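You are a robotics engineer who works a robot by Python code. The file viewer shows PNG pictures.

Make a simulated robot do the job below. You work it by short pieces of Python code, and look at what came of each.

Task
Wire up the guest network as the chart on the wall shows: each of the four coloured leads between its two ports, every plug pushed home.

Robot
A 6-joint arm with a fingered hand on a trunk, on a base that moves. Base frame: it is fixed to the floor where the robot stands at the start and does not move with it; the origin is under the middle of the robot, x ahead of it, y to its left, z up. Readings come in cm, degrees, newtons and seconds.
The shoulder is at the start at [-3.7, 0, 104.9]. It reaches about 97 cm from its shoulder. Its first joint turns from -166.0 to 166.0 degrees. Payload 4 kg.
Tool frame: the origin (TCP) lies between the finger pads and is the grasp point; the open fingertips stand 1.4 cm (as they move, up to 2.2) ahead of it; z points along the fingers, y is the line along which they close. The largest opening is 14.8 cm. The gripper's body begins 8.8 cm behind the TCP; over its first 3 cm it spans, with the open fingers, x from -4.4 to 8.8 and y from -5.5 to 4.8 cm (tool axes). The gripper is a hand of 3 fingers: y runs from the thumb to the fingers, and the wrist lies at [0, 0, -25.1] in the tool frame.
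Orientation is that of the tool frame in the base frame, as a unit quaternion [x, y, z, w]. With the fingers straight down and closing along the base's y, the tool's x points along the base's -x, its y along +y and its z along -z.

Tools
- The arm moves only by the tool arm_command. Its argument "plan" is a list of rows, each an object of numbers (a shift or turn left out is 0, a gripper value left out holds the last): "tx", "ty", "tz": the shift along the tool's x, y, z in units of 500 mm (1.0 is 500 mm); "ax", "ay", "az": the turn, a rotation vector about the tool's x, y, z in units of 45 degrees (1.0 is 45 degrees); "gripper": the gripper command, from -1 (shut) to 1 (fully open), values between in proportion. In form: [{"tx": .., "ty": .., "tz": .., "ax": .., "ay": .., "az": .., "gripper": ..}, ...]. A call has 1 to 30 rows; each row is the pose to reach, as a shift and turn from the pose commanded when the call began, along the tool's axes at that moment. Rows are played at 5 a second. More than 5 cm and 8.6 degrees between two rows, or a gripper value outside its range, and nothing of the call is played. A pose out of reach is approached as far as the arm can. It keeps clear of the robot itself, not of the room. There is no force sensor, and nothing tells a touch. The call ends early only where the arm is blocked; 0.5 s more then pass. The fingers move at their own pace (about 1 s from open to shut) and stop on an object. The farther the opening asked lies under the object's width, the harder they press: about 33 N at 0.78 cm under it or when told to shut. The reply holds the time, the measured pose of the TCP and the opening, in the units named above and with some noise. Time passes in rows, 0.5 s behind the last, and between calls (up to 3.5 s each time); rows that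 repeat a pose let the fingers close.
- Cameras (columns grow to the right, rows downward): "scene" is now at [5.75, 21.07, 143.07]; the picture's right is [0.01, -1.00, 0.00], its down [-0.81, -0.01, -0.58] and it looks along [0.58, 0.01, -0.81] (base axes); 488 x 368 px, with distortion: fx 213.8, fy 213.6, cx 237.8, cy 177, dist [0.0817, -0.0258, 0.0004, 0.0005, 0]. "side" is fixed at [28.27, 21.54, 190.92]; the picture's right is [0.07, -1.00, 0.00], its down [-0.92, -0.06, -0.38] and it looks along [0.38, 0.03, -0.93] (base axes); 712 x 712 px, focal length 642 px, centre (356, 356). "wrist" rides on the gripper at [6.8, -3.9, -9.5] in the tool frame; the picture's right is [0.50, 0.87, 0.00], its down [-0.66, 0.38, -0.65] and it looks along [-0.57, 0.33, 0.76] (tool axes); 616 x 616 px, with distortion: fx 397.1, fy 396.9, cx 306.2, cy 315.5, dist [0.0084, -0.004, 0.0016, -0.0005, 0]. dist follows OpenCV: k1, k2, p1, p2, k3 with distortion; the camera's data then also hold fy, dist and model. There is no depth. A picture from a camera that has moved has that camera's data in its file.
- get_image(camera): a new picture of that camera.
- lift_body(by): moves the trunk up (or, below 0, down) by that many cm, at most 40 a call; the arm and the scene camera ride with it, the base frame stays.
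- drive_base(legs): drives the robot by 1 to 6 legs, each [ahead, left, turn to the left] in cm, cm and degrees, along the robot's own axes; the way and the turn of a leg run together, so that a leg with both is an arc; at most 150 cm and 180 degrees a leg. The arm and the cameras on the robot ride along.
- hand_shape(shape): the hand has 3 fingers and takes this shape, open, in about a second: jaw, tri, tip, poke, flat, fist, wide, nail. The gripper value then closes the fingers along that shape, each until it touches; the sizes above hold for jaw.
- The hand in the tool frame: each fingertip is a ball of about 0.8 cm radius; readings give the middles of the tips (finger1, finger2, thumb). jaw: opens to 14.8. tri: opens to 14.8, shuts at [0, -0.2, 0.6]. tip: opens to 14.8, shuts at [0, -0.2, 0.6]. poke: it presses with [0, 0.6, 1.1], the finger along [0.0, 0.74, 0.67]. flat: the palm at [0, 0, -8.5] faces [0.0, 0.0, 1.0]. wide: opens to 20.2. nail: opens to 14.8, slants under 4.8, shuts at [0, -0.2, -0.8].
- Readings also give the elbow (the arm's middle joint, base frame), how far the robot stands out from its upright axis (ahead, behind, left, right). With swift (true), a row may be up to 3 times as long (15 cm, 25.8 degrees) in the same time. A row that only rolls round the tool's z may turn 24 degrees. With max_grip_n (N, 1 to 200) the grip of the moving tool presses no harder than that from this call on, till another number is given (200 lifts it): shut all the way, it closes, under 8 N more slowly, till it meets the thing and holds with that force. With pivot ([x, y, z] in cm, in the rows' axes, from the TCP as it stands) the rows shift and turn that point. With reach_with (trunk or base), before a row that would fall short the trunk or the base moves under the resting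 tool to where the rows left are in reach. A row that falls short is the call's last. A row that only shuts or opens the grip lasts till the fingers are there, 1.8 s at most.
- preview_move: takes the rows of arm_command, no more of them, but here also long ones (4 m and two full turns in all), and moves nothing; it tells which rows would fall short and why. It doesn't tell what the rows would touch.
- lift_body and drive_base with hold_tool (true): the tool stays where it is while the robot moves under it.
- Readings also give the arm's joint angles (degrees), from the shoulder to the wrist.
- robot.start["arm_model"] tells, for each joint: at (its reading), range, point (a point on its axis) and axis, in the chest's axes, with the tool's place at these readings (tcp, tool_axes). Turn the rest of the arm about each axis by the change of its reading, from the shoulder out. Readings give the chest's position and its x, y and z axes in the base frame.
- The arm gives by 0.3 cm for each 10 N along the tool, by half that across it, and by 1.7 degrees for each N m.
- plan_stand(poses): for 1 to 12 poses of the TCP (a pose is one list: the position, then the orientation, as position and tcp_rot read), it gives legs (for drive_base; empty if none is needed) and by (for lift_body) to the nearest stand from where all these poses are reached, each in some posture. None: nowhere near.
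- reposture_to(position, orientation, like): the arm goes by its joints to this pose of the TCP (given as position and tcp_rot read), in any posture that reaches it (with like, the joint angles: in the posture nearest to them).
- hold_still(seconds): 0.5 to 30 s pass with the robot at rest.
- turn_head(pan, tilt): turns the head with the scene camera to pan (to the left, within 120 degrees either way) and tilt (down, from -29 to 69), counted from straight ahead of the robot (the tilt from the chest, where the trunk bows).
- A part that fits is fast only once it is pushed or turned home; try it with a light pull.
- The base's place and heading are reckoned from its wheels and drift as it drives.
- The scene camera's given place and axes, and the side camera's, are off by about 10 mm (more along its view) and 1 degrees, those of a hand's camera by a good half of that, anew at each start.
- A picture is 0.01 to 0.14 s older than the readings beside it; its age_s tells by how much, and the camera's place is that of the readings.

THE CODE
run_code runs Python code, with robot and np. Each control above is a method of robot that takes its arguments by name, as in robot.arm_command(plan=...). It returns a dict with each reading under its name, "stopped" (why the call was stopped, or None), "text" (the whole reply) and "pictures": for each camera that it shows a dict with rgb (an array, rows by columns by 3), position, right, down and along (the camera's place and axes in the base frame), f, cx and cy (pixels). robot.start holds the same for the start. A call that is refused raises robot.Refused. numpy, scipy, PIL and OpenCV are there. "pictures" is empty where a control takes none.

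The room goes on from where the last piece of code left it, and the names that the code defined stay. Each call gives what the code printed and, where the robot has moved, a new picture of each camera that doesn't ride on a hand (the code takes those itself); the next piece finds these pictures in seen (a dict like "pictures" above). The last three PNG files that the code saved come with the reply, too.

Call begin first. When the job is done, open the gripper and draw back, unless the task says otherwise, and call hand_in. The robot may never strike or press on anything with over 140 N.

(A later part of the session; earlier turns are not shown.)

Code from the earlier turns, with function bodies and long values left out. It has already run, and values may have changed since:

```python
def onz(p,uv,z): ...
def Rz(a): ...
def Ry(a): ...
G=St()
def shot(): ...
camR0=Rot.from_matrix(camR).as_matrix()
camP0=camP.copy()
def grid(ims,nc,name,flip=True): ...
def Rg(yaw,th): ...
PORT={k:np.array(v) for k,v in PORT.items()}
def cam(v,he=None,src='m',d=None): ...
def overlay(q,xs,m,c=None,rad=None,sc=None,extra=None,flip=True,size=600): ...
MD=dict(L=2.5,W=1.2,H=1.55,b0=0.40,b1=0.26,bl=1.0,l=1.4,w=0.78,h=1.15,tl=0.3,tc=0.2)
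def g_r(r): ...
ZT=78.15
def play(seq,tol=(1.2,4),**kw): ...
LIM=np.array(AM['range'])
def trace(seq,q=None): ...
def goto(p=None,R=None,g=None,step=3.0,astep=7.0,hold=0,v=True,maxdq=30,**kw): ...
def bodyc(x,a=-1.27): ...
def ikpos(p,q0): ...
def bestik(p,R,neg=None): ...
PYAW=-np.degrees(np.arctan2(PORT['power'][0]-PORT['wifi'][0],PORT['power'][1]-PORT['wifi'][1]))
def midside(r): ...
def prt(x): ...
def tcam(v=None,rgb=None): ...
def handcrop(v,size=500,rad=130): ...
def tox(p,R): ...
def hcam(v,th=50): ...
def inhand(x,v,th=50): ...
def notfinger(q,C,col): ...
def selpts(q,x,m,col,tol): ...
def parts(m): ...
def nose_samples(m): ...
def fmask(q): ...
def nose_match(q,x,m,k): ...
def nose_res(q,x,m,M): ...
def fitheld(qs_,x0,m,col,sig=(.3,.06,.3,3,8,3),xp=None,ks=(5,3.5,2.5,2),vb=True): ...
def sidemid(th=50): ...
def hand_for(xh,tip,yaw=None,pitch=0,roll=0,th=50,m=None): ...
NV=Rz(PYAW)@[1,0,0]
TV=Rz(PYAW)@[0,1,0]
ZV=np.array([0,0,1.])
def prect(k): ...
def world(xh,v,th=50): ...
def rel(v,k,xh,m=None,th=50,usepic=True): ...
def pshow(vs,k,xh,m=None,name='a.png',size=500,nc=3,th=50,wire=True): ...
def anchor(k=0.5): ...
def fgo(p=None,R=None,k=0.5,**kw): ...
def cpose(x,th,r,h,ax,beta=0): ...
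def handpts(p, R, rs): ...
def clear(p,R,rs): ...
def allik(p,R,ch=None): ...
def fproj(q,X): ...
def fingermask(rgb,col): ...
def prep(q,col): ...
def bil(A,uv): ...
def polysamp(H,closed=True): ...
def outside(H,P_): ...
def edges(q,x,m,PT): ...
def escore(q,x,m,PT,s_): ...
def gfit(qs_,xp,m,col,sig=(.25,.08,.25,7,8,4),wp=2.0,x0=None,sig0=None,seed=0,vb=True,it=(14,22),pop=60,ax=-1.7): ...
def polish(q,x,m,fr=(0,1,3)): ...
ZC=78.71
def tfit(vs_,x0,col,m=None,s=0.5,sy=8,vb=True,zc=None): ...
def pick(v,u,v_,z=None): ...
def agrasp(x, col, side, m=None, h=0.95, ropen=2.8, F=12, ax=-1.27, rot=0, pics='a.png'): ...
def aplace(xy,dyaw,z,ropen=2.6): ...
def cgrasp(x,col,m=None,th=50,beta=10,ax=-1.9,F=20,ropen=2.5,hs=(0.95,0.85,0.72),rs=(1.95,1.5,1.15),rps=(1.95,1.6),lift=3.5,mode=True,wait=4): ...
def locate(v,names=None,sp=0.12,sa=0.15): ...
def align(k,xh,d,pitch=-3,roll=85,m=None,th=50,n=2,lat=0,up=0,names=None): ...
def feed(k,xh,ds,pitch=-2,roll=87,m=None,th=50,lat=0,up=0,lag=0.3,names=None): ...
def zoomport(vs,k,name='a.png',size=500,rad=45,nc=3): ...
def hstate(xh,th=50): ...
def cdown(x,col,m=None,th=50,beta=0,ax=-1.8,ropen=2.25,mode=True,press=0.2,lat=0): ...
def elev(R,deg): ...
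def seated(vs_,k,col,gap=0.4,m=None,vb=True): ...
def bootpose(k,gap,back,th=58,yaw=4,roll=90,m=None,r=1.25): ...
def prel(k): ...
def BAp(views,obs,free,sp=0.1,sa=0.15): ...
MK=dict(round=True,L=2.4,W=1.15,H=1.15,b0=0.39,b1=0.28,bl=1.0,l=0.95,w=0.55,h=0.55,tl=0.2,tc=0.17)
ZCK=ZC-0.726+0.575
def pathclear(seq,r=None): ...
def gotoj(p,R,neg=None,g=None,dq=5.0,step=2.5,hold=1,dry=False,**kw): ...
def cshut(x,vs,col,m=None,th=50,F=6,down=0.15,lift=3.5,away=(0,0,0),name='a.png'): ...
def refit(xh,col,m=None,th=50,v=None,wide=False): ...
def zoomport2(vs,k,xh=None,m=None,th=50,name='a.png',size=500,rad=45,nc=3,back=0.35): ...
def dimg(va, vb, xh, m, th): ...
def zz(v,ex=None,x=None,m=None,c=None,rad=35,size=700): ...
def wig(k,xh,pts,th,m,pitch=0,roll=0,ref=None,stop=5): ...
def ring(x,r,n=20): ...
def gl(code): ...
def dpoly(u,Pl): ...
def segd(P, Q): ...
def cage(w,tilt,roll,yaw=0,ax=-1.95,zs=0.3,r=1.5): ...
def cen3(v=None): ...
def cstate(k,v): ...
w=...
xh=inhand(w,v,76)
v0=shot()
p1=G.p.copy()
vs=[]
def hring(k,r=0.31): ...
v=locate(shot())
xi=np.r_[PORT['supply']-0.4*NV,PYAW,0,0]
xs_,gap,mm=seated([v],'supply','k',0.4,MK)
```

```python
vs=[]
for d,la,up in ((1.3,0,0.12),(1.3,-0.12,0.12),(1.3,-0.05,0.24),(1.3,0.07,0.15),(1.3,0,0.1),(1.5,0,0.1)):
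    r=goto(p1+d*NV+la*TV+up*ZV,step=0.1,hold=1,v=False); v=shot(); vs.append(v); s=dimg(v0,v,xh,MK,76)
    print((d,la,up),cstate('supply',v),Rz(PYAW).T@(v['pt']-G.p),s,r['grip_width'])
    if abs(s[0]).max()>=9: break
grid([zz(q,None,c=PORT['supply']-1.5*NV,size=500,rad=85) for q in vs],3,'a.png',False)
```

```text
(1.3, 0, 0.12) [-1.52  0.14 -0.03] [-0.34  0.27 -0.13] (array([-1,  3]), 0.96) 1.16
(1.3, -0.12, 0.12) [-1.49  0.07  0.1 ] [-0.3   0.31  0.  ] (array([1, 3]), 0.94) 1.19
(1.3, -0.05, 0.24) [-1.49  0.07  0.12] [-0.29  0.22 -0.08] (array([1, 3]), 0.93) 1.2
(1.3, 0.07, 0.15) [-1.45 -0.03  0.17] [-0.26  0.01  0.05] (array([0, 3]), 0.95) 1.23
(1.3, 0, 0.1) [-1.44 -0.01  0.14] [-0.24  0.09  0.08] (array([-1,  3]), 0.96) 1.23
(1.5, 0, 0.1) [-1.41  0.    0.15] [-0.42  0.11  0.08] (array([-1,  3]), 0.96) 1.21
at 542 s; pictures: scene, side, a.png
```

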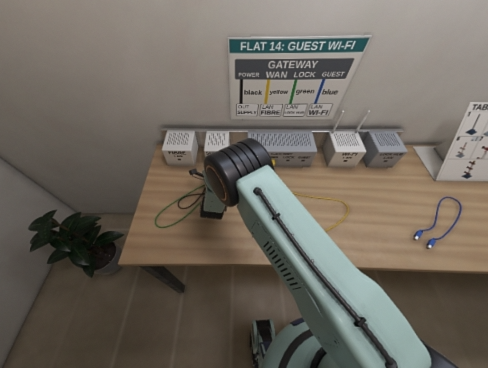

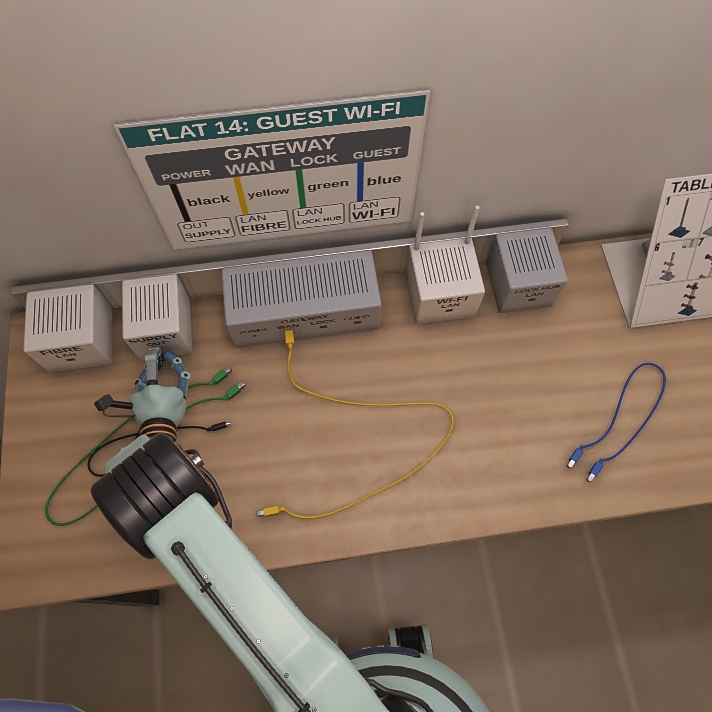

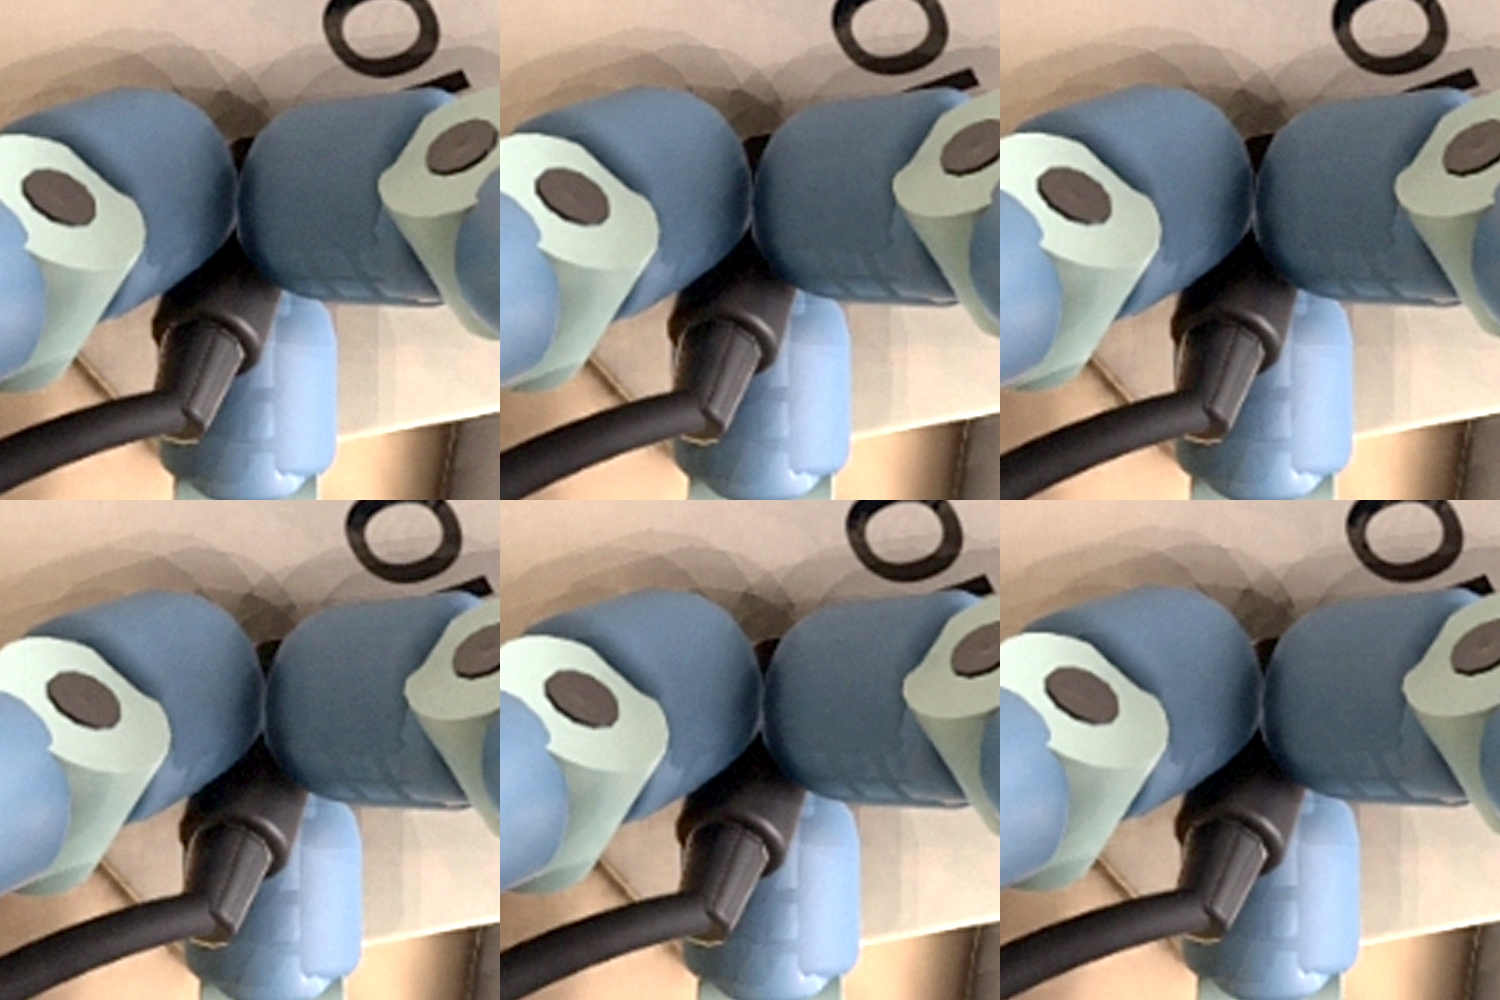

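```python
vs=[]
for d,la,up in ((1.7,0,0.08),(1.9,0,0.08),(1.9,-0.08,0.0),(1.9,0.05,0.0),(1.9,0,0.12),(1.1,0,0.08)):
    r=goto(p1+d*NV+la*TV+up*ZV,step=0.15,hold=1,v=False); v=shot(); vs.append(v); s=dimg(v0,v,xh,MK,76)
    print((d,la,up),cstate('supply',v),Rz(PYAW).T@(v['pt']-G.p),s,r['grip_width'])
    if abs(s[0]).max()>=11: break
```

```text
(1.7, 0, 0.08) [-1.29  0.14 -0.03] [-0.5   0.24 -0.07] (array([-2,  4]), 0.96) 1.21
(1.9, 0, 0.08) [-1.29  0.14  0.01] [-0.63  0.26 -0.04] (array([-2,  5]), 0.95) 1.24
(1.9, -0.08, 0.0) [-1.28  0.15 -0.01] [-0.62  0.35  0.02] (array([-2,  5]), 0.96) 1.25
(1.9, 0.05, 0.0) [-1.3   0.12  0.11] [-0.65  0.19  0.13] (array([-2,  5]), 0.96) 1.25
(1.9, 0, 0.12) [-1.29  0.12  0.14] [-0.64  0.24  0.05] (array([-2,  5]), 0.95) 1.25
(1.1, 0, 0.08) [-1.43  0.17  0.  ] [-0.01  0.27 -0.02] (array([0, 2]), 0.94) 1.19
at 547 s; pictures: scene, side
```

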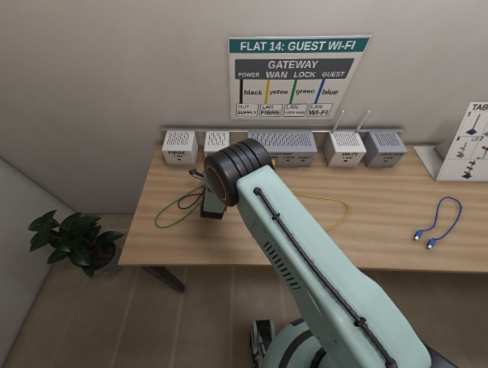

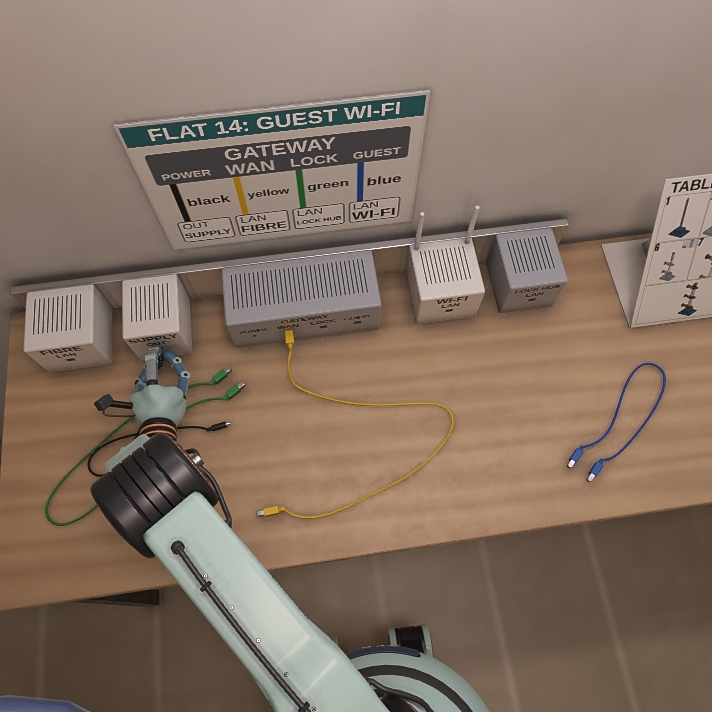

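```python
goto(G.p-0.05*NV,g=g_r(1.75),hold=2,v=False)
goto(G.p-0.5*NV+0.15*TV,step=0.25,v=False); goto(G.p-0.3*NV+0.2*ZV,g=g_r(2.6),hold=1,v=False)
fgo(G.p-1.5*NV+3.0*ZV,step=0.8,v=False); fgo(G.p,Rg(-5,60),g=g_r(4),hold=2,v=False); va=locate(shot())
fgo(G.p+[0,2.5,0.5],Rg(-28,60),hold=2,v=False); vb=locate(shot()); print(va['ob'],vb['ob'])
for q in (va,vb): xs_,gap,mm=seated([q],'supply','k',0.1,MK)
xs_,gap,mm=seated([va,vb],'supply','k',0.1,MK)
grid([zz(q,None,xs_,m_,c=PORT['supply']-1.3*NV,size=600,rad=65) for m_ in (None,mm) for q in (va,vb)],2,'a.png',False)
```

```text
['power'] []
supply gap 0.08 off [0.07 0.08] ang [1.31 1.36 0.  ]
supply gap 0.14 off [ 0.08 -0.01] ang [-1.03 -0.98  0.  ]
supply gap 0.06 off [0.06 0.01] ang [2.24 2.87 0.  ]
at 554 s; pictures: scene, side, a.png
```

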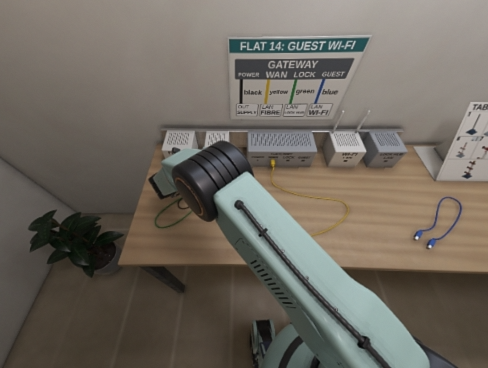

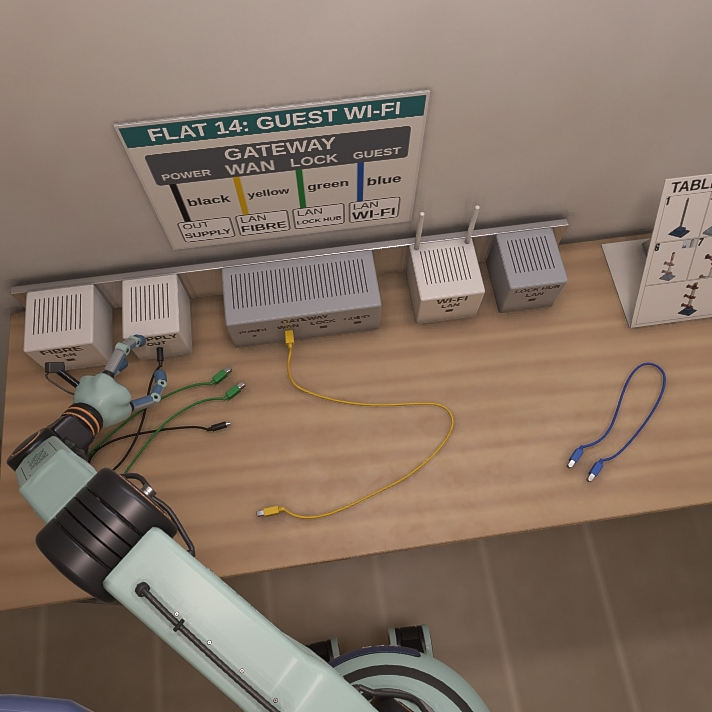

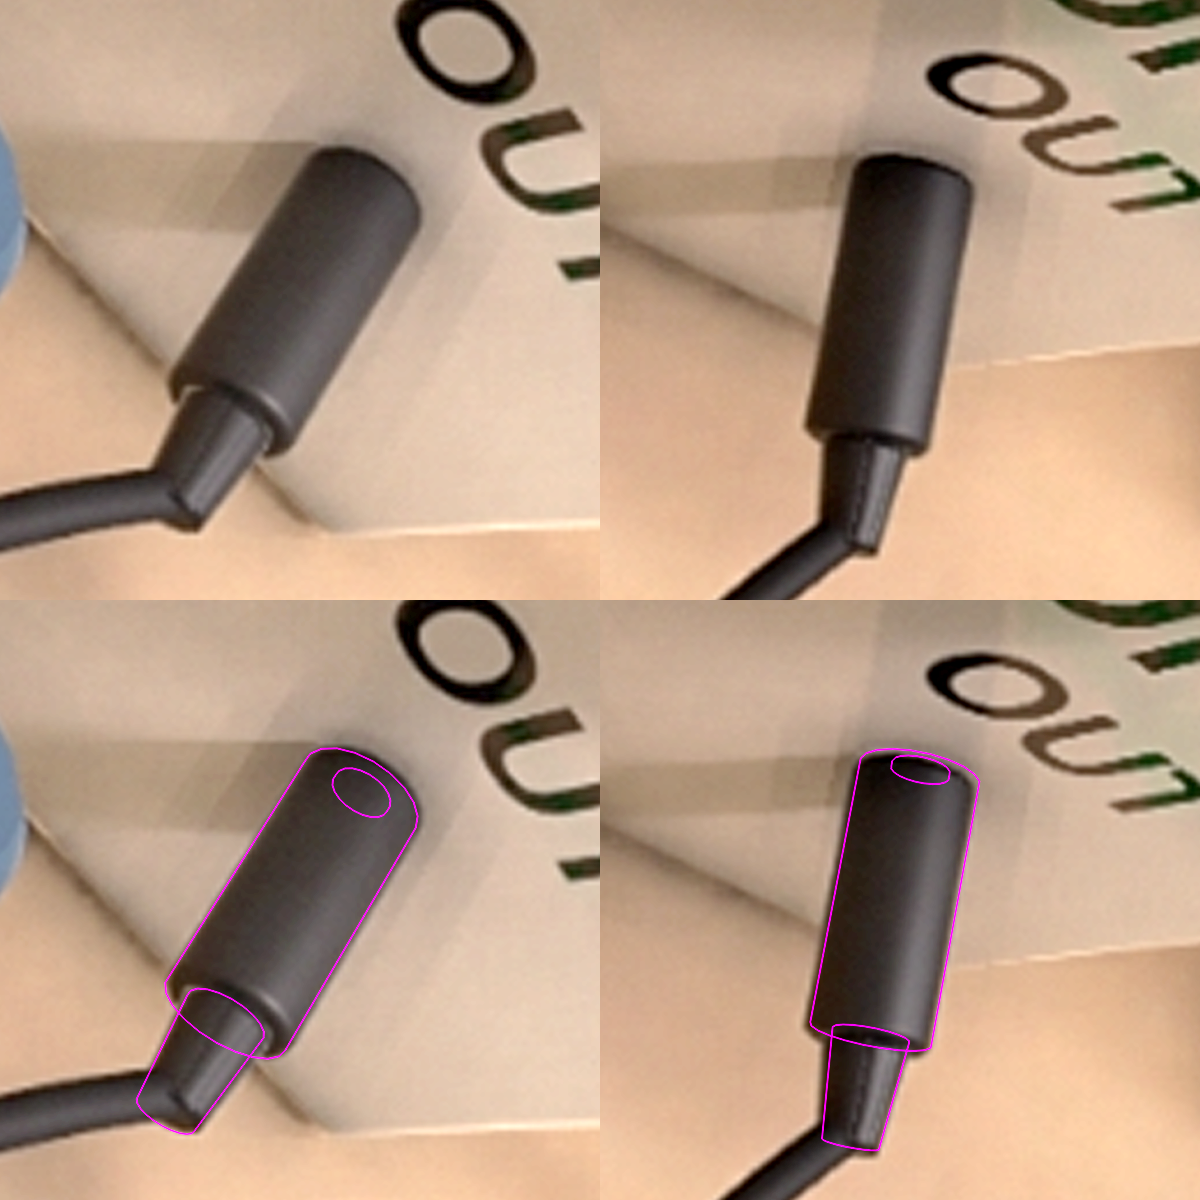

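```python
def boxclear(p,R,rs):
    Hh=handpts(p,R,rs); f_=-(Hh[:,:3]@NV-PORT['wan']@NV)-Hh[:,3]; t_=Hh[:,2]-Hh[:,3]-88.6
    return np.maximum(f_,t_).min(), (Hh[:,2]-Hh[:,3]).min()-ZT
def grazepose(k,yaw=-40,tilt=45,h=14,side=5,r=3):
    R=Rg(yaw,tilt); c_=PORT[k]-0.25*NV+side*TV+h*ZV; p=c_-R@camP0
    dv=camR0.T@R.T@(PORT[k]-c_); return p,R,boxclear(p,R,[r]*3),dv
print(camR0)
for yaw in (-30,-45,-60):
    for tilt in (35,50):
        for h,side in ((13,4),(13,8),(16,6)):
            p,R,cl,dv=grazepose('supply',yaw,tilt,h,side); print(yaw,tilt,h,side,p,np.round(cl,1),np.round(dv[:2]/dv[2]*397+310))
```

```text
[[ 0.5  -0.65 -0.57]
 [ 0.87  0.38  0.33]
 [-0.   -0.66  0.75]]
-30 35 13 4 [81.74 40.31 85.71] [-1.9  5.3] [209. 203.]
-30 35 13 8 [81.82 44.31 85.71] [-1.9  5.3] [307. 245.]
-30 35 16 6 [81.78 42.31 88.71] [0.1 8.3] [233. 215.]
-30 50 13 4 [83.93 39.04 86.65] [-2.4  6.1] [125. 274.]
-30 50 13 8 [84.01 43.04 86.65] [-2.4  6.1] [233. 303.]
-30 50 16 6 [83.97 41.04 89.65] [-1.4  9.1] [152. 283.]
-45 35 13 4 [79.99 40.91 85.71] [0.1 5.3] [214. 169.]
-45 35 13 8 [80.07 44.91 85.71] [0.1 5.3] [321. 189.]
-45 35 16 6 [80.03 42.91 88.71] [0.5 8.3] [240. 176.]
-45 50 13 4 [81.78 39.12 86.65] [-0.9  6.1] [127. 240.]
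-45 50 13 8 [81.86 43.12 86.65] [-0.9  6.1] [239. 248.]
-45 50 16 6 [81.82 41.12 89.65] [-0.9  9.1] [155. 243.]
-60 35 13 4 [78.45 41.94 85.71] [1.8 5.3] [211. 133.]
-60 35 13 8 [78.53 45.94 85.71] [1.8 5.3] [323. 127.]
-60 35 16 6 [78.49 43.94 88.71] [1.8 8.3] [238. 133.]
-60 50 13 4 [79.72 39.75 86.65] [0.4 6.1] [120. 205.]
-60 50 13 8 [79.8  43.75 86.65] [0.4 6.1] [233. 189.]
-60 50 16 6 [79.76 41.75 89.65] [0.4 9.1] [149. 202.]
at 554 s; pictures: none, as the robot has not moved
```

```python
p,R,cl,dv=grazepose('supply',-55,40,13.5,7); print(p,cl)
fgo(p+[-1.5,0,1],R,g=g_r(3),step=1.5,astep=5,v=False); fgo(p,R,hold=2); vg=shot(); print((cam(vg)['position']-PORT['supply'])@NV)
grid([vg['rgb'],zz(vg,None,c=PORT['supply']-0.8*NV,size=616,rad=40)],2,'a.png',False)
```

```text
[79.49 43.84 86.45] (np.float64(1.1552323871559367), np.float64(6.003719069859628))
at [79.29 43.75 86.6 ] err [-0.2  -0.09  0.15] ang 0.18 w 4.34 q [-38.7, 71.2, 0.0, 46.6, 132.7, -69.2, -4.3]
-0.710880543507362
at 556 s; pictures: scene, side, a.png
```

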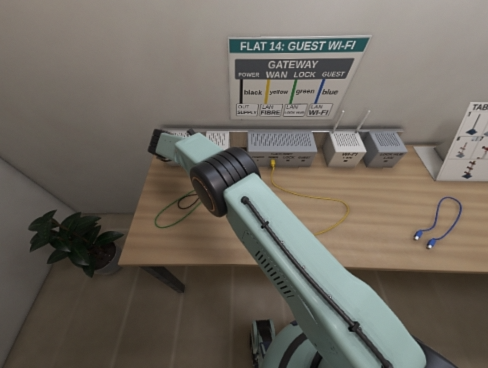

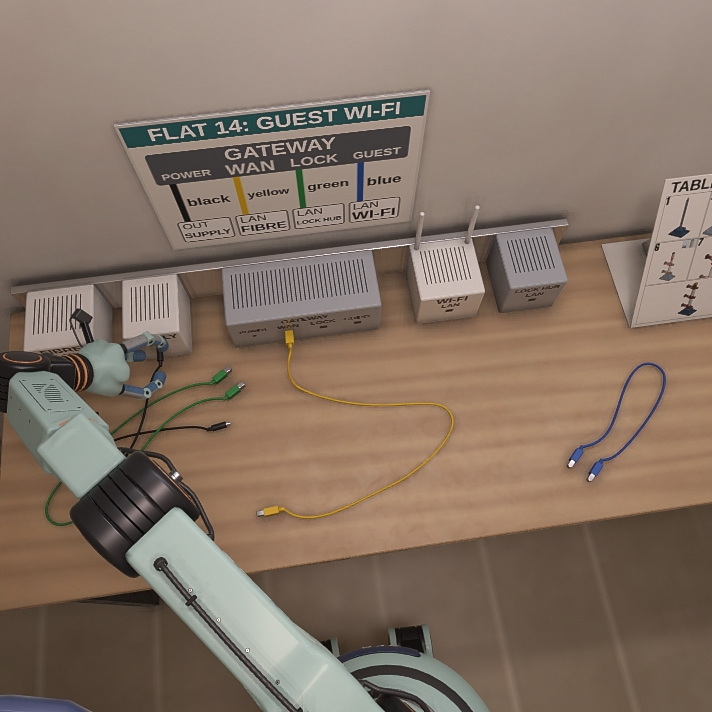

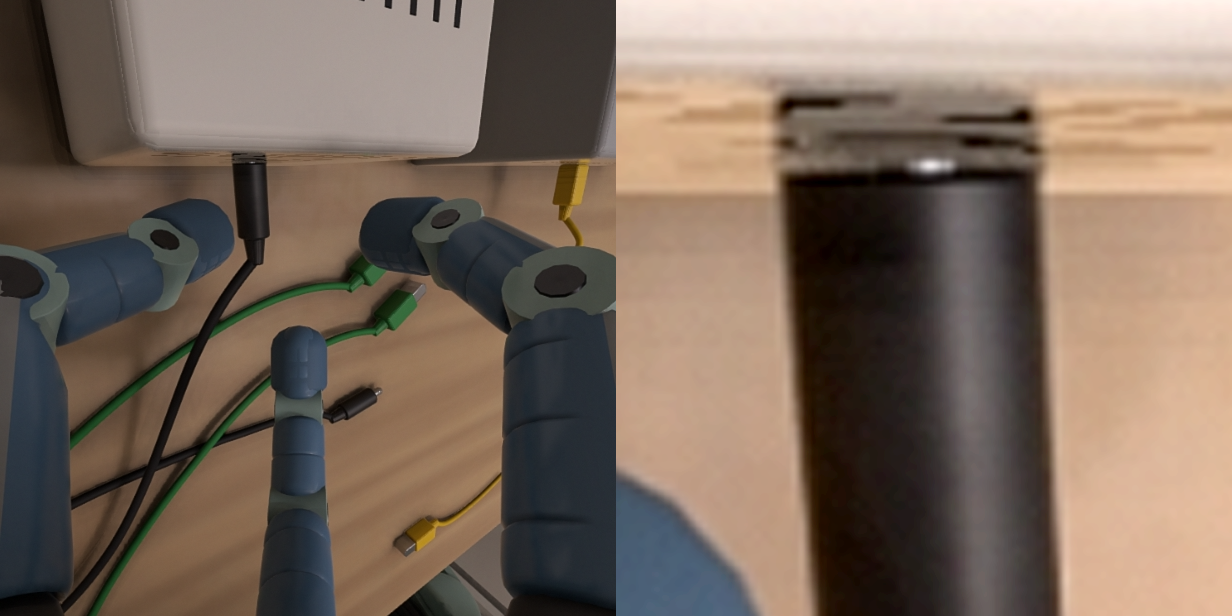

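```python
fgo(G.p+[-5,0,4],step=2,v=False); fgo((66,46,100),Rg(-40,20),g=g_r(8),step=2.5,astep=6,hold=2); va=shot()
fgo((64,34,94),Rg(-40,20),step=2.5,astep=6,hold=2); vb=shot()
grid([va,vb],2,'a.png',False)
```

```text
at [66.08 46.24 99.99] err [ 0.08  0.24 -0.01] ang 0.29 w 14.26 q [-42.4, 36.0, 0.0, 87.0, 149.9, -53.9, -19.8]
at [63.84 33.92 93.93] err [-0.16 -0.08 -0.07] ang 0.33 w 14.26 q [-32.7, 30.7, 0.0, 109.1, 140.4, -36.0, -15.3]
at 561 s; pictures: scene, side, a.png
```

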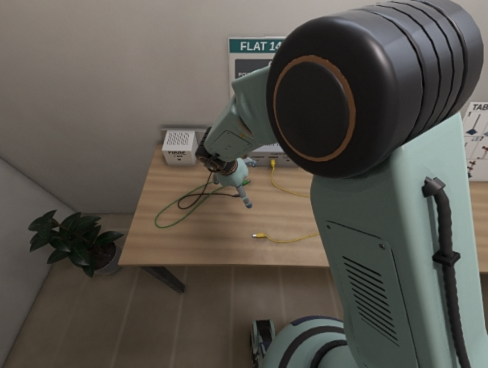

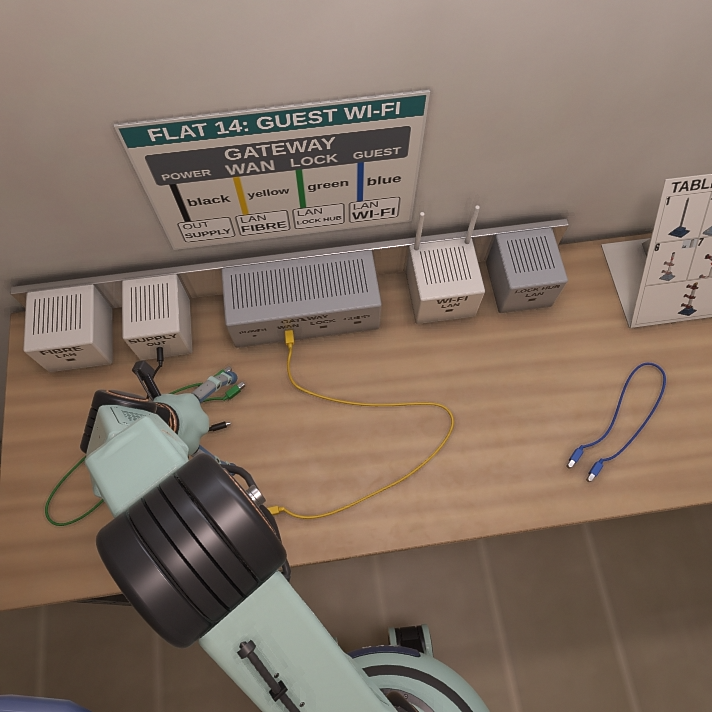

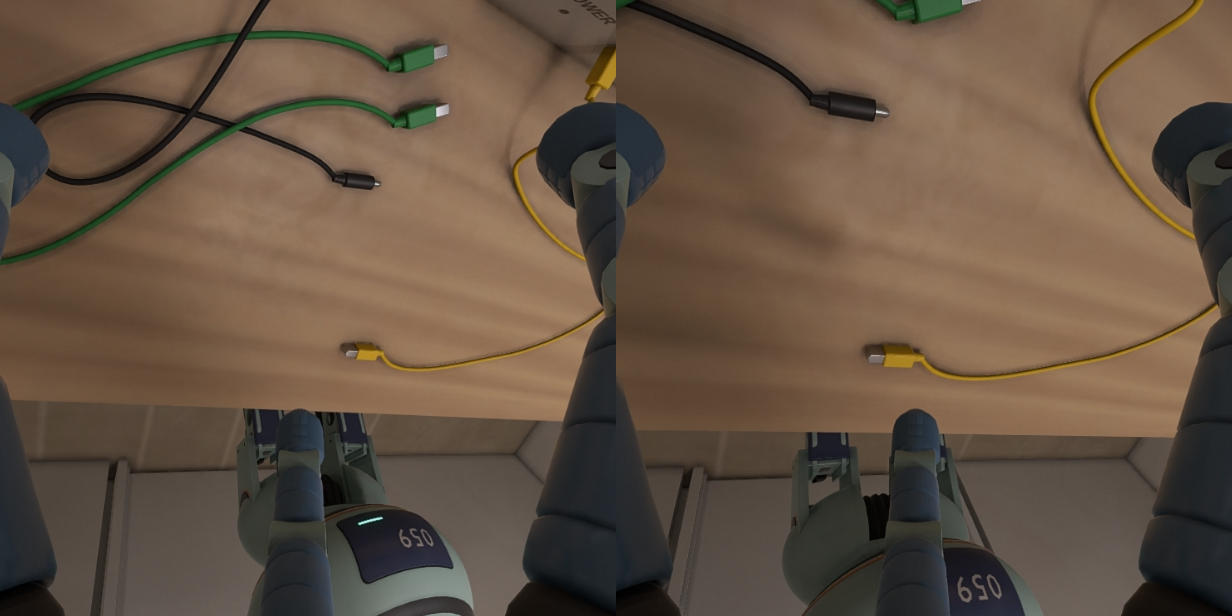

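```python
fgo((73,34,88),Rg(-60,20),step=2.5,astep=6,hold=2); vc=locate(shot())
qa=cam(va)
def guess(q,uf,ur,z=None):
    A,B=onz(q,uf,z or ZC+0.2),onz(q,ur,z or ZC+0.2); d_=A-B; return np.r_[A[:2],ZC,np.degrees(np.arctan2(d_[1],d_[0])),0,0]
g1=guess(qa,(433,55),(400,63)); g2=guess(qa,(436,113),(406,121)); k1=guess(qa,(374,183),(343,179),ZCK+0.1); print(g1,g2,k1)
g1=tfit([va,vc],g1,'g',s=0.5); g2=tfit([va,vc],g2,'g',s=0.5); k1=tfit([va,vb],k1,'k',MK,s=0.5)
grid([vc['rgb'],overlay(cam(vc),[g1,g2],MD,size=616,rad=150,flip=False),overlay(cam(vb),k1,MK,size=616,flip=False)],3,'a.png',False)
```

```text
at [73.03 34.2  87.78] err [ 0.03  0.2  -0.22] ang 0.37 w 14.26 q [-28.1, 48.9, 0.0, 83.3, 148.2, -46.9, -9.4]
[ 78.04  32.09  78.71 -60.72   0.     0.  ] [ 74.62  29.88  78.71 -60.82   0.     0.  ] [ 68.08  32.9   78.71 -81.95   0.     0.  ]
gfit [ 78.02  32.49  78.71 -58.07   0.     0.  ] tip [78.73 31.35 78.71] score 268.2
gfit [ 74.62  30.36  78.71 -58.68   0.     0.  ] tip [75.32 29.21 78.71] score 260.4
gfit [ 68.12  33.14  78.56 -81.68   0.     0.  ] tip [68.26 32.2  78.56] score 159.9
at 563 s; pictures: scene, side, a.png
```

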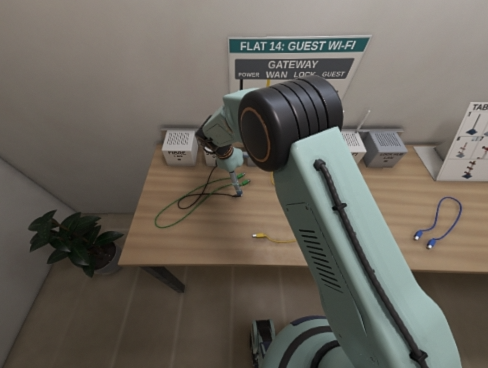

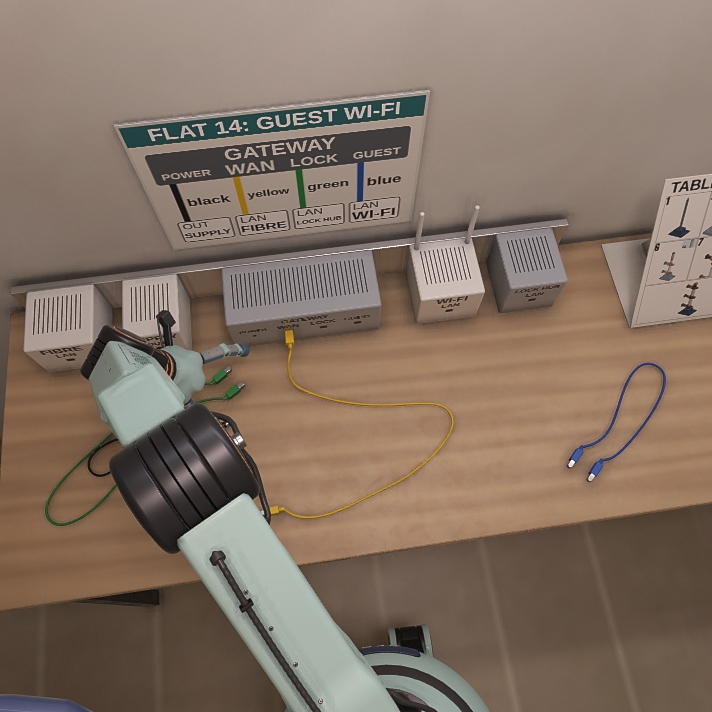

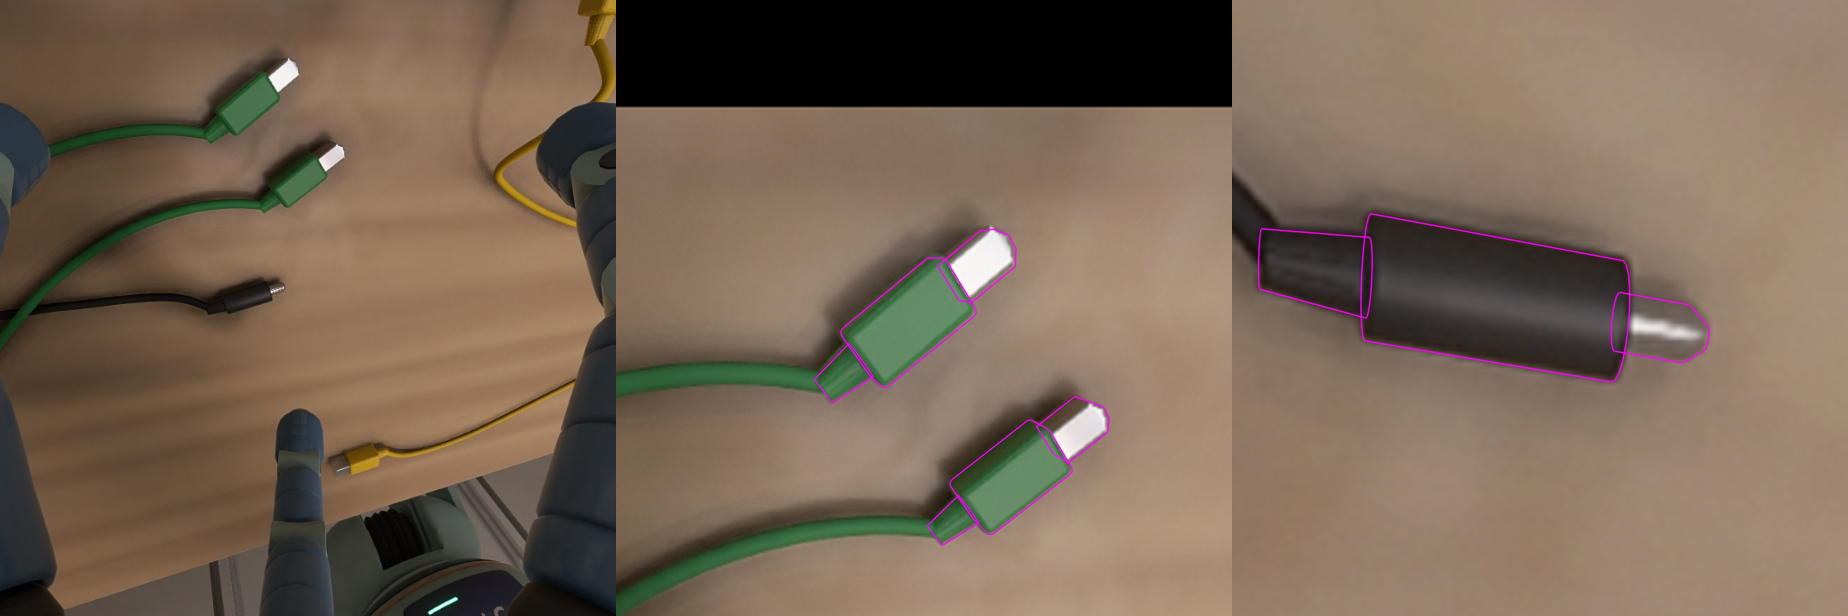

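```python
for xx in (np.r_[60,25.5,ZC,-70,0,0],np.r_[60,25.5,ZC,-50,0,0],g1,k1):
    p,R=cpose(xx,50,2.25,0.8,-1.8,4)
    for neg in (True,False):
        try: print(xx[:4],neg,bestik(p,R,neg),np.round(boxclear(p,R,[2.25]*3),2))
        except Exception as e: print(xx[:4],neg,e)
R=Rg(g2[3]-90,0); print(bestik(bodyc(g2)+[0,0,1],R,True), boxclear(bodyc(g2)+[0,0,1],R,[2.6]*3))
fgo(bodyc(g2)+[-2,0,9],R,g=g_r(2.6),step=2,astep=7,hold=1)
x,zg=agrasp(g2,'g',-1,ropen=2.5)
```

```text
[ 60.    25.5   78.71 -70.  ] True [-38.85  59.64   0.    99.49 121.06 -60.62  44.09] [16.08 -0.11]
[ 60.    25.5   78.71 -70.  ] False [ -38.86   59.65    0.     99.45  -58.93   60.65 -135.93] [16.08 -0.11]
[ 60.    25.5   78.71 -50.  ] True [-40.84  56.59   0.   113.36  98.37 -54.32  53.3 ] [19.36 -0.11]
[ 60.    25.5   78.71 -50.  ] False [ -40.87   56.6     0.    113.34  -81.61   54.34 -126.71] [19.36 -0.11]
[ 78.02  32.49  78.71 -58.07] True [-34.83  73.09   0.    60.67 120.14 -67.01  14.69] [ 0.12 -0.11]
[ 78.02  32.49  78.71 -58.07] False [ -34.84   73.1     0.     60.62  -59.86   67.04 -165.33] [ 0.12 -0.11]
[ 68.12  33.14  78.56 -81.68] True [-37.94  73.92   0.    59.11 136.55 -80.72  26.79] [ 6.43 -0.11]
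[ 68.12  33.14  78.56 -81.68] False [ -37.94   73.93    0.     59.06  -43.45   80.76 -153.22] [ 6.43 -0.11]
Traceback (most recent call last):
  File "code108", line 7, in <module>
    R=Rg(g2[3]-90,0); print(bestik(bodyc(g2)+[0,0,1],R,True), boxclear(bodyc(g2)+[0,0,1],R,[2.6]*3))
                            ~~~~~~^^^^^^^^^^^^^^^^^^^^^^^^^^
  File "code26", line 14, in bestik
    if not sols: raise RuntimeError('no ik')
                 ^^^^^^^^^^^^^^^^^^^^^^^^^^^
RuntimeError: no ik
at 563 s; pictures: none, as the robot has not moved
```

```python
print(LIM,G.last['joint angles'])
pc=bodyc(g2)+[0,0,1]
for yaw in (-149,-120,-90,31):
    for lean in (0,10):
        R=Ry(-lean)@Rg(yaw,0)
        o=[]
        for neg in (True,False):
            try: o.append(np.round(bestik(pc,R,neg)))
            except Exception as e: o.append(None)
        print(yaw,lean,o)
```

```text
[[-164.  164.]
 [ -84.  118.]
 [   0.    0.]
 [   2.  147.]
 [-164.  164.]
 [-115.  115.]
 [-172.  172.]] [-28.1, 48.9, 0.0, 83.3, 148.2, -46.9, -9.4]
-149 0 [None, array([ -17.,   57.,    0.,   78.,   -3.,   39., -132.])]
-149 10 [None, array([ -18.,   53.,    0.,   89.,  -12.,   23., -123.])]
-120 0 [None, array([ -17.,   57.,    0.,   78.,   -3.,   39., -161.])]
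-120 10 [None, array([ -18.,   53.,    0.,   89.,  -12.,   23., -152.])]
-90 0 [None, array([-17.,  57.,   0.,  78.,  -3.,  39., 169.])]
-90 10 [None, None]
31 0 [None, array([-17.,  57.,   0.,  78.,  -3.,  39.,  48.])]
31 10 [None, array([-18.,  53.,   0.,  89., -12.,  23.,  57.])]
at 563 s; pictures: none, as the robot has not moved
```

```python
R=Rg(g2[3]-90,0)
fgo((70,33,93),g=g_r(2.6),step=2,v=False)
gotoj(bodyc(g2)+[-3,0,12],R,neg=False,g=g_r(2.6)); anchor(0.7)
print(boxclear(bodyc(g2)+[0,0,1],R,[2.6]*3))
x,zg=agrasp(g2,'g',-1,ropen=2.5)
```

```text
at [70.99 31.43 90.77] err [ 0.04 -0.02  0.06] ang 0.42 w 3.56 q [-18.0, 41.7, 0.0, 88.7, -2.3, 43.9, -132.0]
(np.float64(3.1662905529266765), np.float64(0.10999999999987153))
gfit [ 74.94  30.38  78.71 -58.77   0.     0.  ] tip [75.64 29.23 78.71] score 305.4
w 1.5 [[1.53, 1.06, 0.64], [-0.82, 0.1, 0.22], [-0.02, -1.0, 0.47]]
at 579 s; pictures: scene, side, a.png
```

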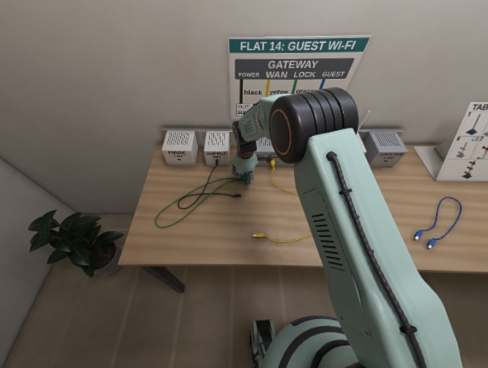

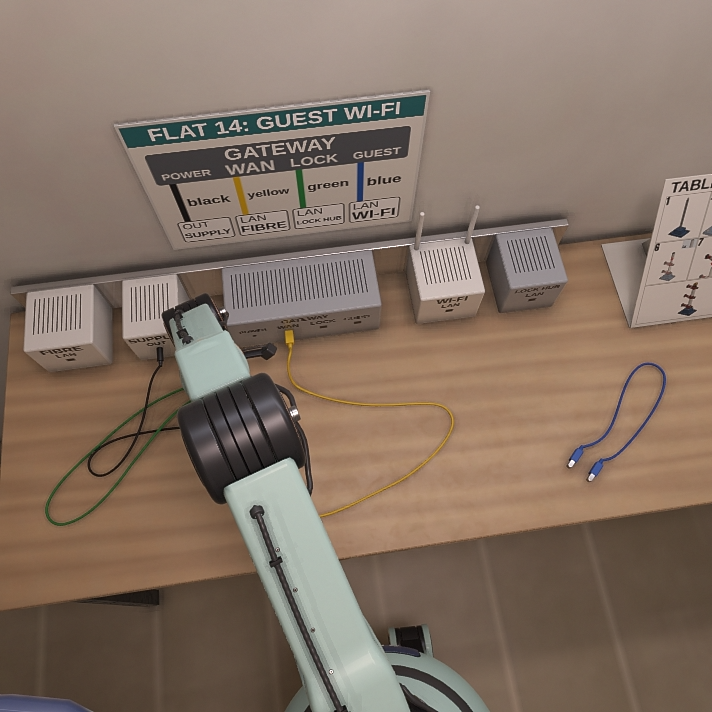

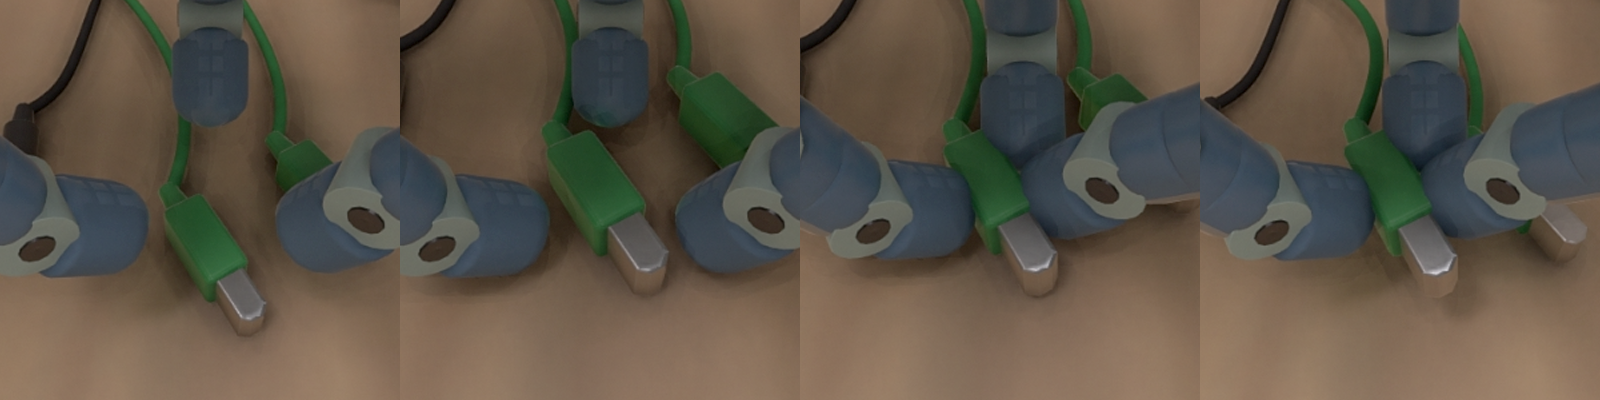

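```python
fgo((72,35,zg+13),step=1.5,v=False)
fgo((58,33,zg+13),Rz(-10)@G.R,step=1.5,hold=2); v=shot(); grid([v],1,'a.png',False)
```

```text
at [58.1  32.87 92.72] err [ 0.1  -0.13  0.04] ang 0.45 w 1.44 q [-25.1, 27.6, 0.0, 114.5, -4.5, 33.1, -113.0]
at 584 s; pictures: scene, side, a.png
```

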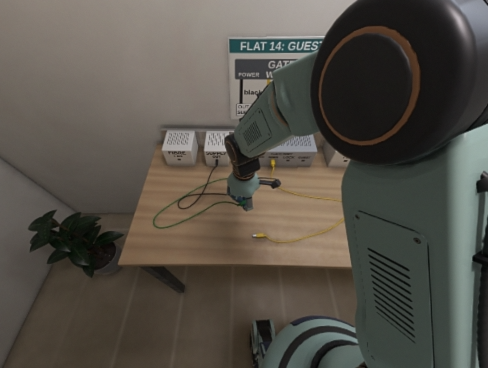

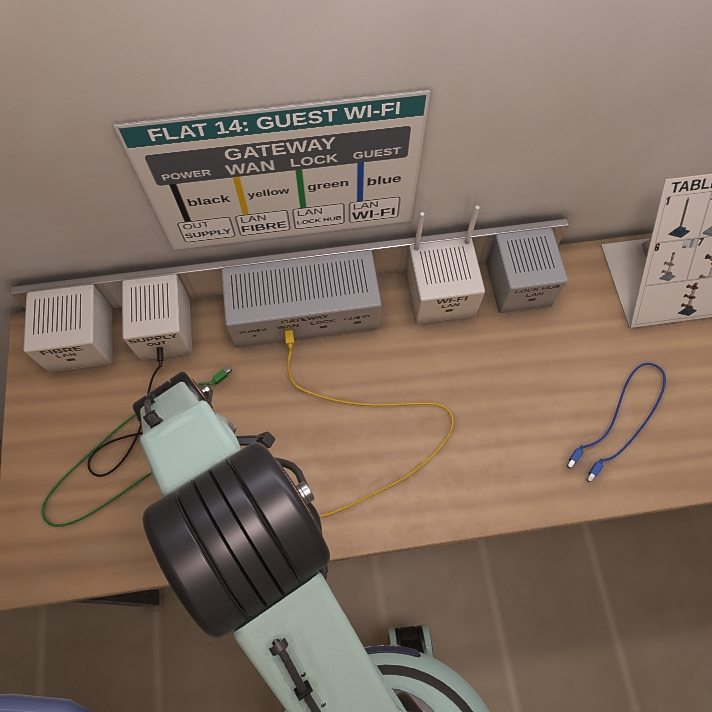

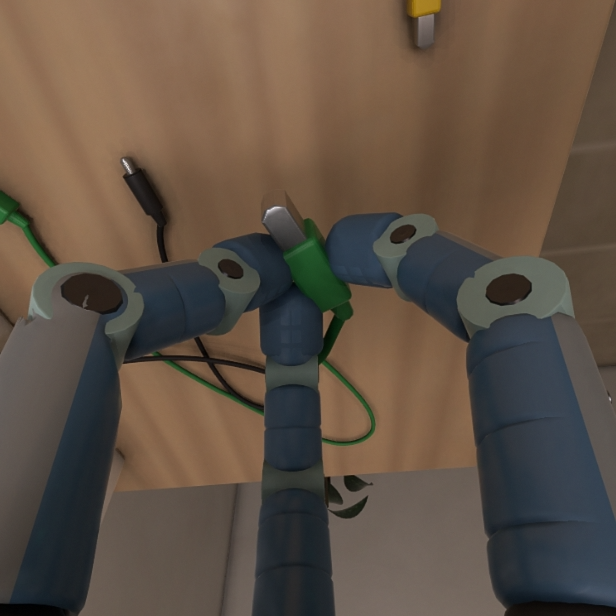

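```python
fgo((59,26,zg+3),step=1.5,v=False)
v=aplace((59.5,25.5),12,zg)
x0=np.r_[60.2,24.4,ZC,-57,0,0]; g2=tfit([v],x0,'g',s=1.0)
fgo(G.p+[3,5,8],g=g_r(7),step=2,hold=1); v2=shot()
grid([overlay(cam(v),g2,MD,size=616,rad=150,flip=False),v2['rgb']],2,'a.png',False)
```

```text
gfit [ 59.24  24.24  78.71 -68.21   0.     0.  ] tip [59.74 22.99 78.71] score 364.0
at [62.35 30.56 91.73] err [-0.15  0.06  0.  ] ang 0.14 w 12.3 q [-20.4, 31.5, 0.0, 108.0, -3.6, 35.4, -130.3]
at 593 s; pictures: scene, side, a.png
```

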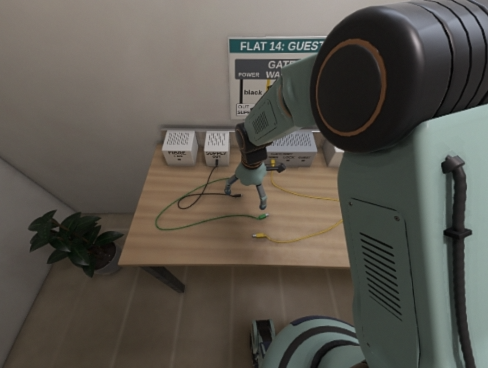

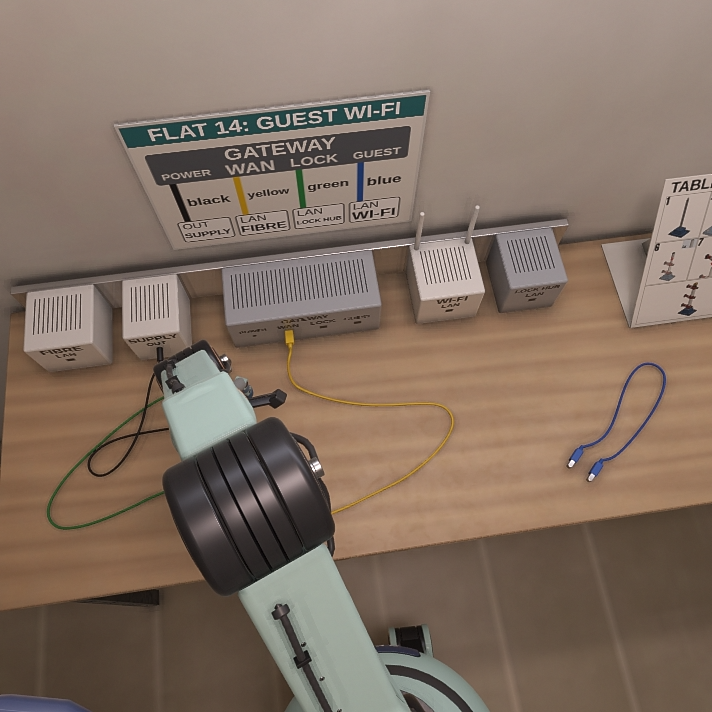

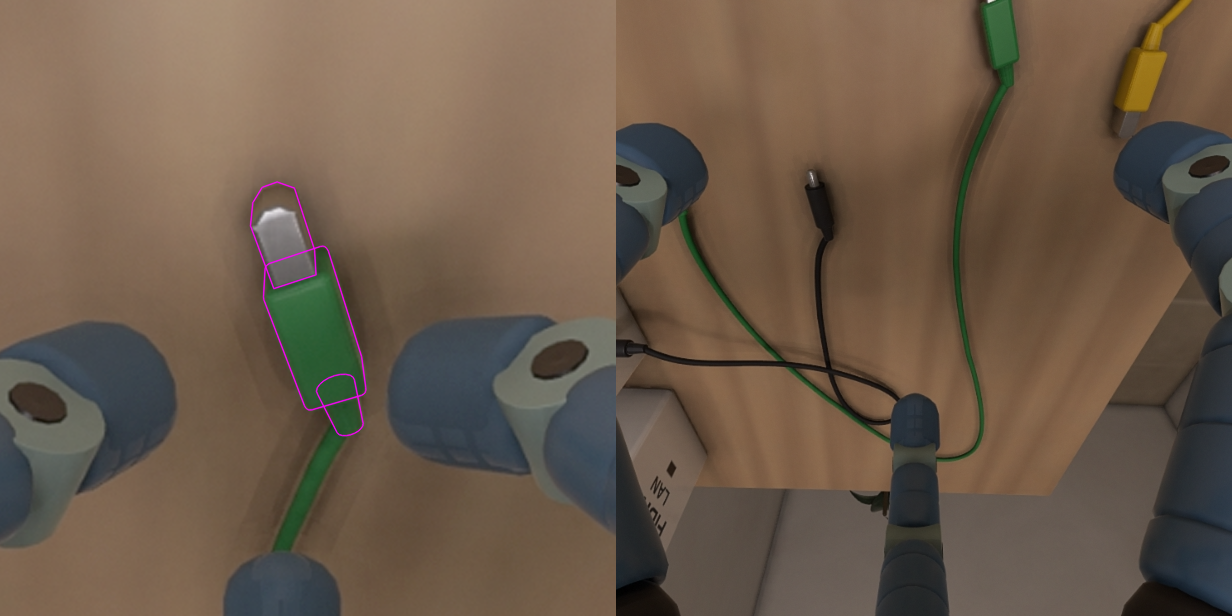

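```python
def boxclear(p,R,rs,who=False):
    Hh=handpts(p,R,rs); f_=-(Hh[:,:3]@NV-PORT['wan']@NV); t_=Hh[:,2]-88.5
    d_=np.where((f_>0)&(t_>0),np.hypot(f_,t_),np.maximum(f_,t_))-Hh[:,3]
    return round(d_.min(),2),int(d_.argmin()),round((Hh[:,2]-Hh[:,3]).min()-ZT,2),int((Hh[:,2]-Hh[:,3]).argmin())
k0line=np.array([PORT['supply'],PORT['supply']-3.6*NV,[76,45,81],[72,46,79]])
for beta in (4,0):
    p,R=cpose(g1,50,2.25,0.8,-1.8,beta); Hh=handpts(p,R,[2.25]*3)
    print(beta,boxclear(p,R,[2.25]*3),Hh[-1],[round(segd(Hh[4*i:4*i+4,:3],k0line),1) for i in range(3)])
print(np.round(Hh[8:12],1))
```

```text
4 (np.float64(0.66), 48, np.float64(-0.11), 8) [80.84 41.97 90.21  2.3 ] [np.float64(9.1), np.float64(8.2), np.float64(3.0)]
0 (np.float64(1.14), 48, np.float64(-0.11), 8) [80.28 42.21 90.21  2.3 ] [np.float64(9.4), np.float64(8.7), np.float64(3.1)]
[[78.7 35.1 79.   1. ]
 [78.9 37.2 79.4  1. ]
 [78.6 40.2 80.6  1.1]
 [75.4 42.  84.7  1.3]]
at 593 s; pictures: none, as the robot has not moved
```

```python
goto(g=g_r(2.25),hold=1,v=False)
gotoj((68,33,93),Rg(-58,45),neg=True); anchor(0.7)
p,R=cpose(g1,50,2.25,0.95,-1.9,2); fgo(p+[-1.5,0,5],R,step=1.5,hold=1,v=False)
x,vs=cdown(g1,'g',beta=2)
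grid([overlay(cam(v),x,MD,size=600,rad=130,flip=False) for v in vs],2,'a.png',False)
```

```text
at [67.97 32.94 92.99] err [-0.03 -0.06 -0.01] ang 0.12 w 3.02 q [-39.2, 44.9, 0.0, 95.6, 121.3, -60.4, 19.6]
gfit [ 78.12  32.59  78.71 -57.74   0.     0.  ] tip [78.84 31.44 78.71] score 471.3
down [-0.12 -0.25  0.3 ] [ 0.34 -0.26  2.95 -1.88 -2.19  0.29 -1.82  1.65  0.3 ]
at 609 s; pictures: scene, side, a.png
```

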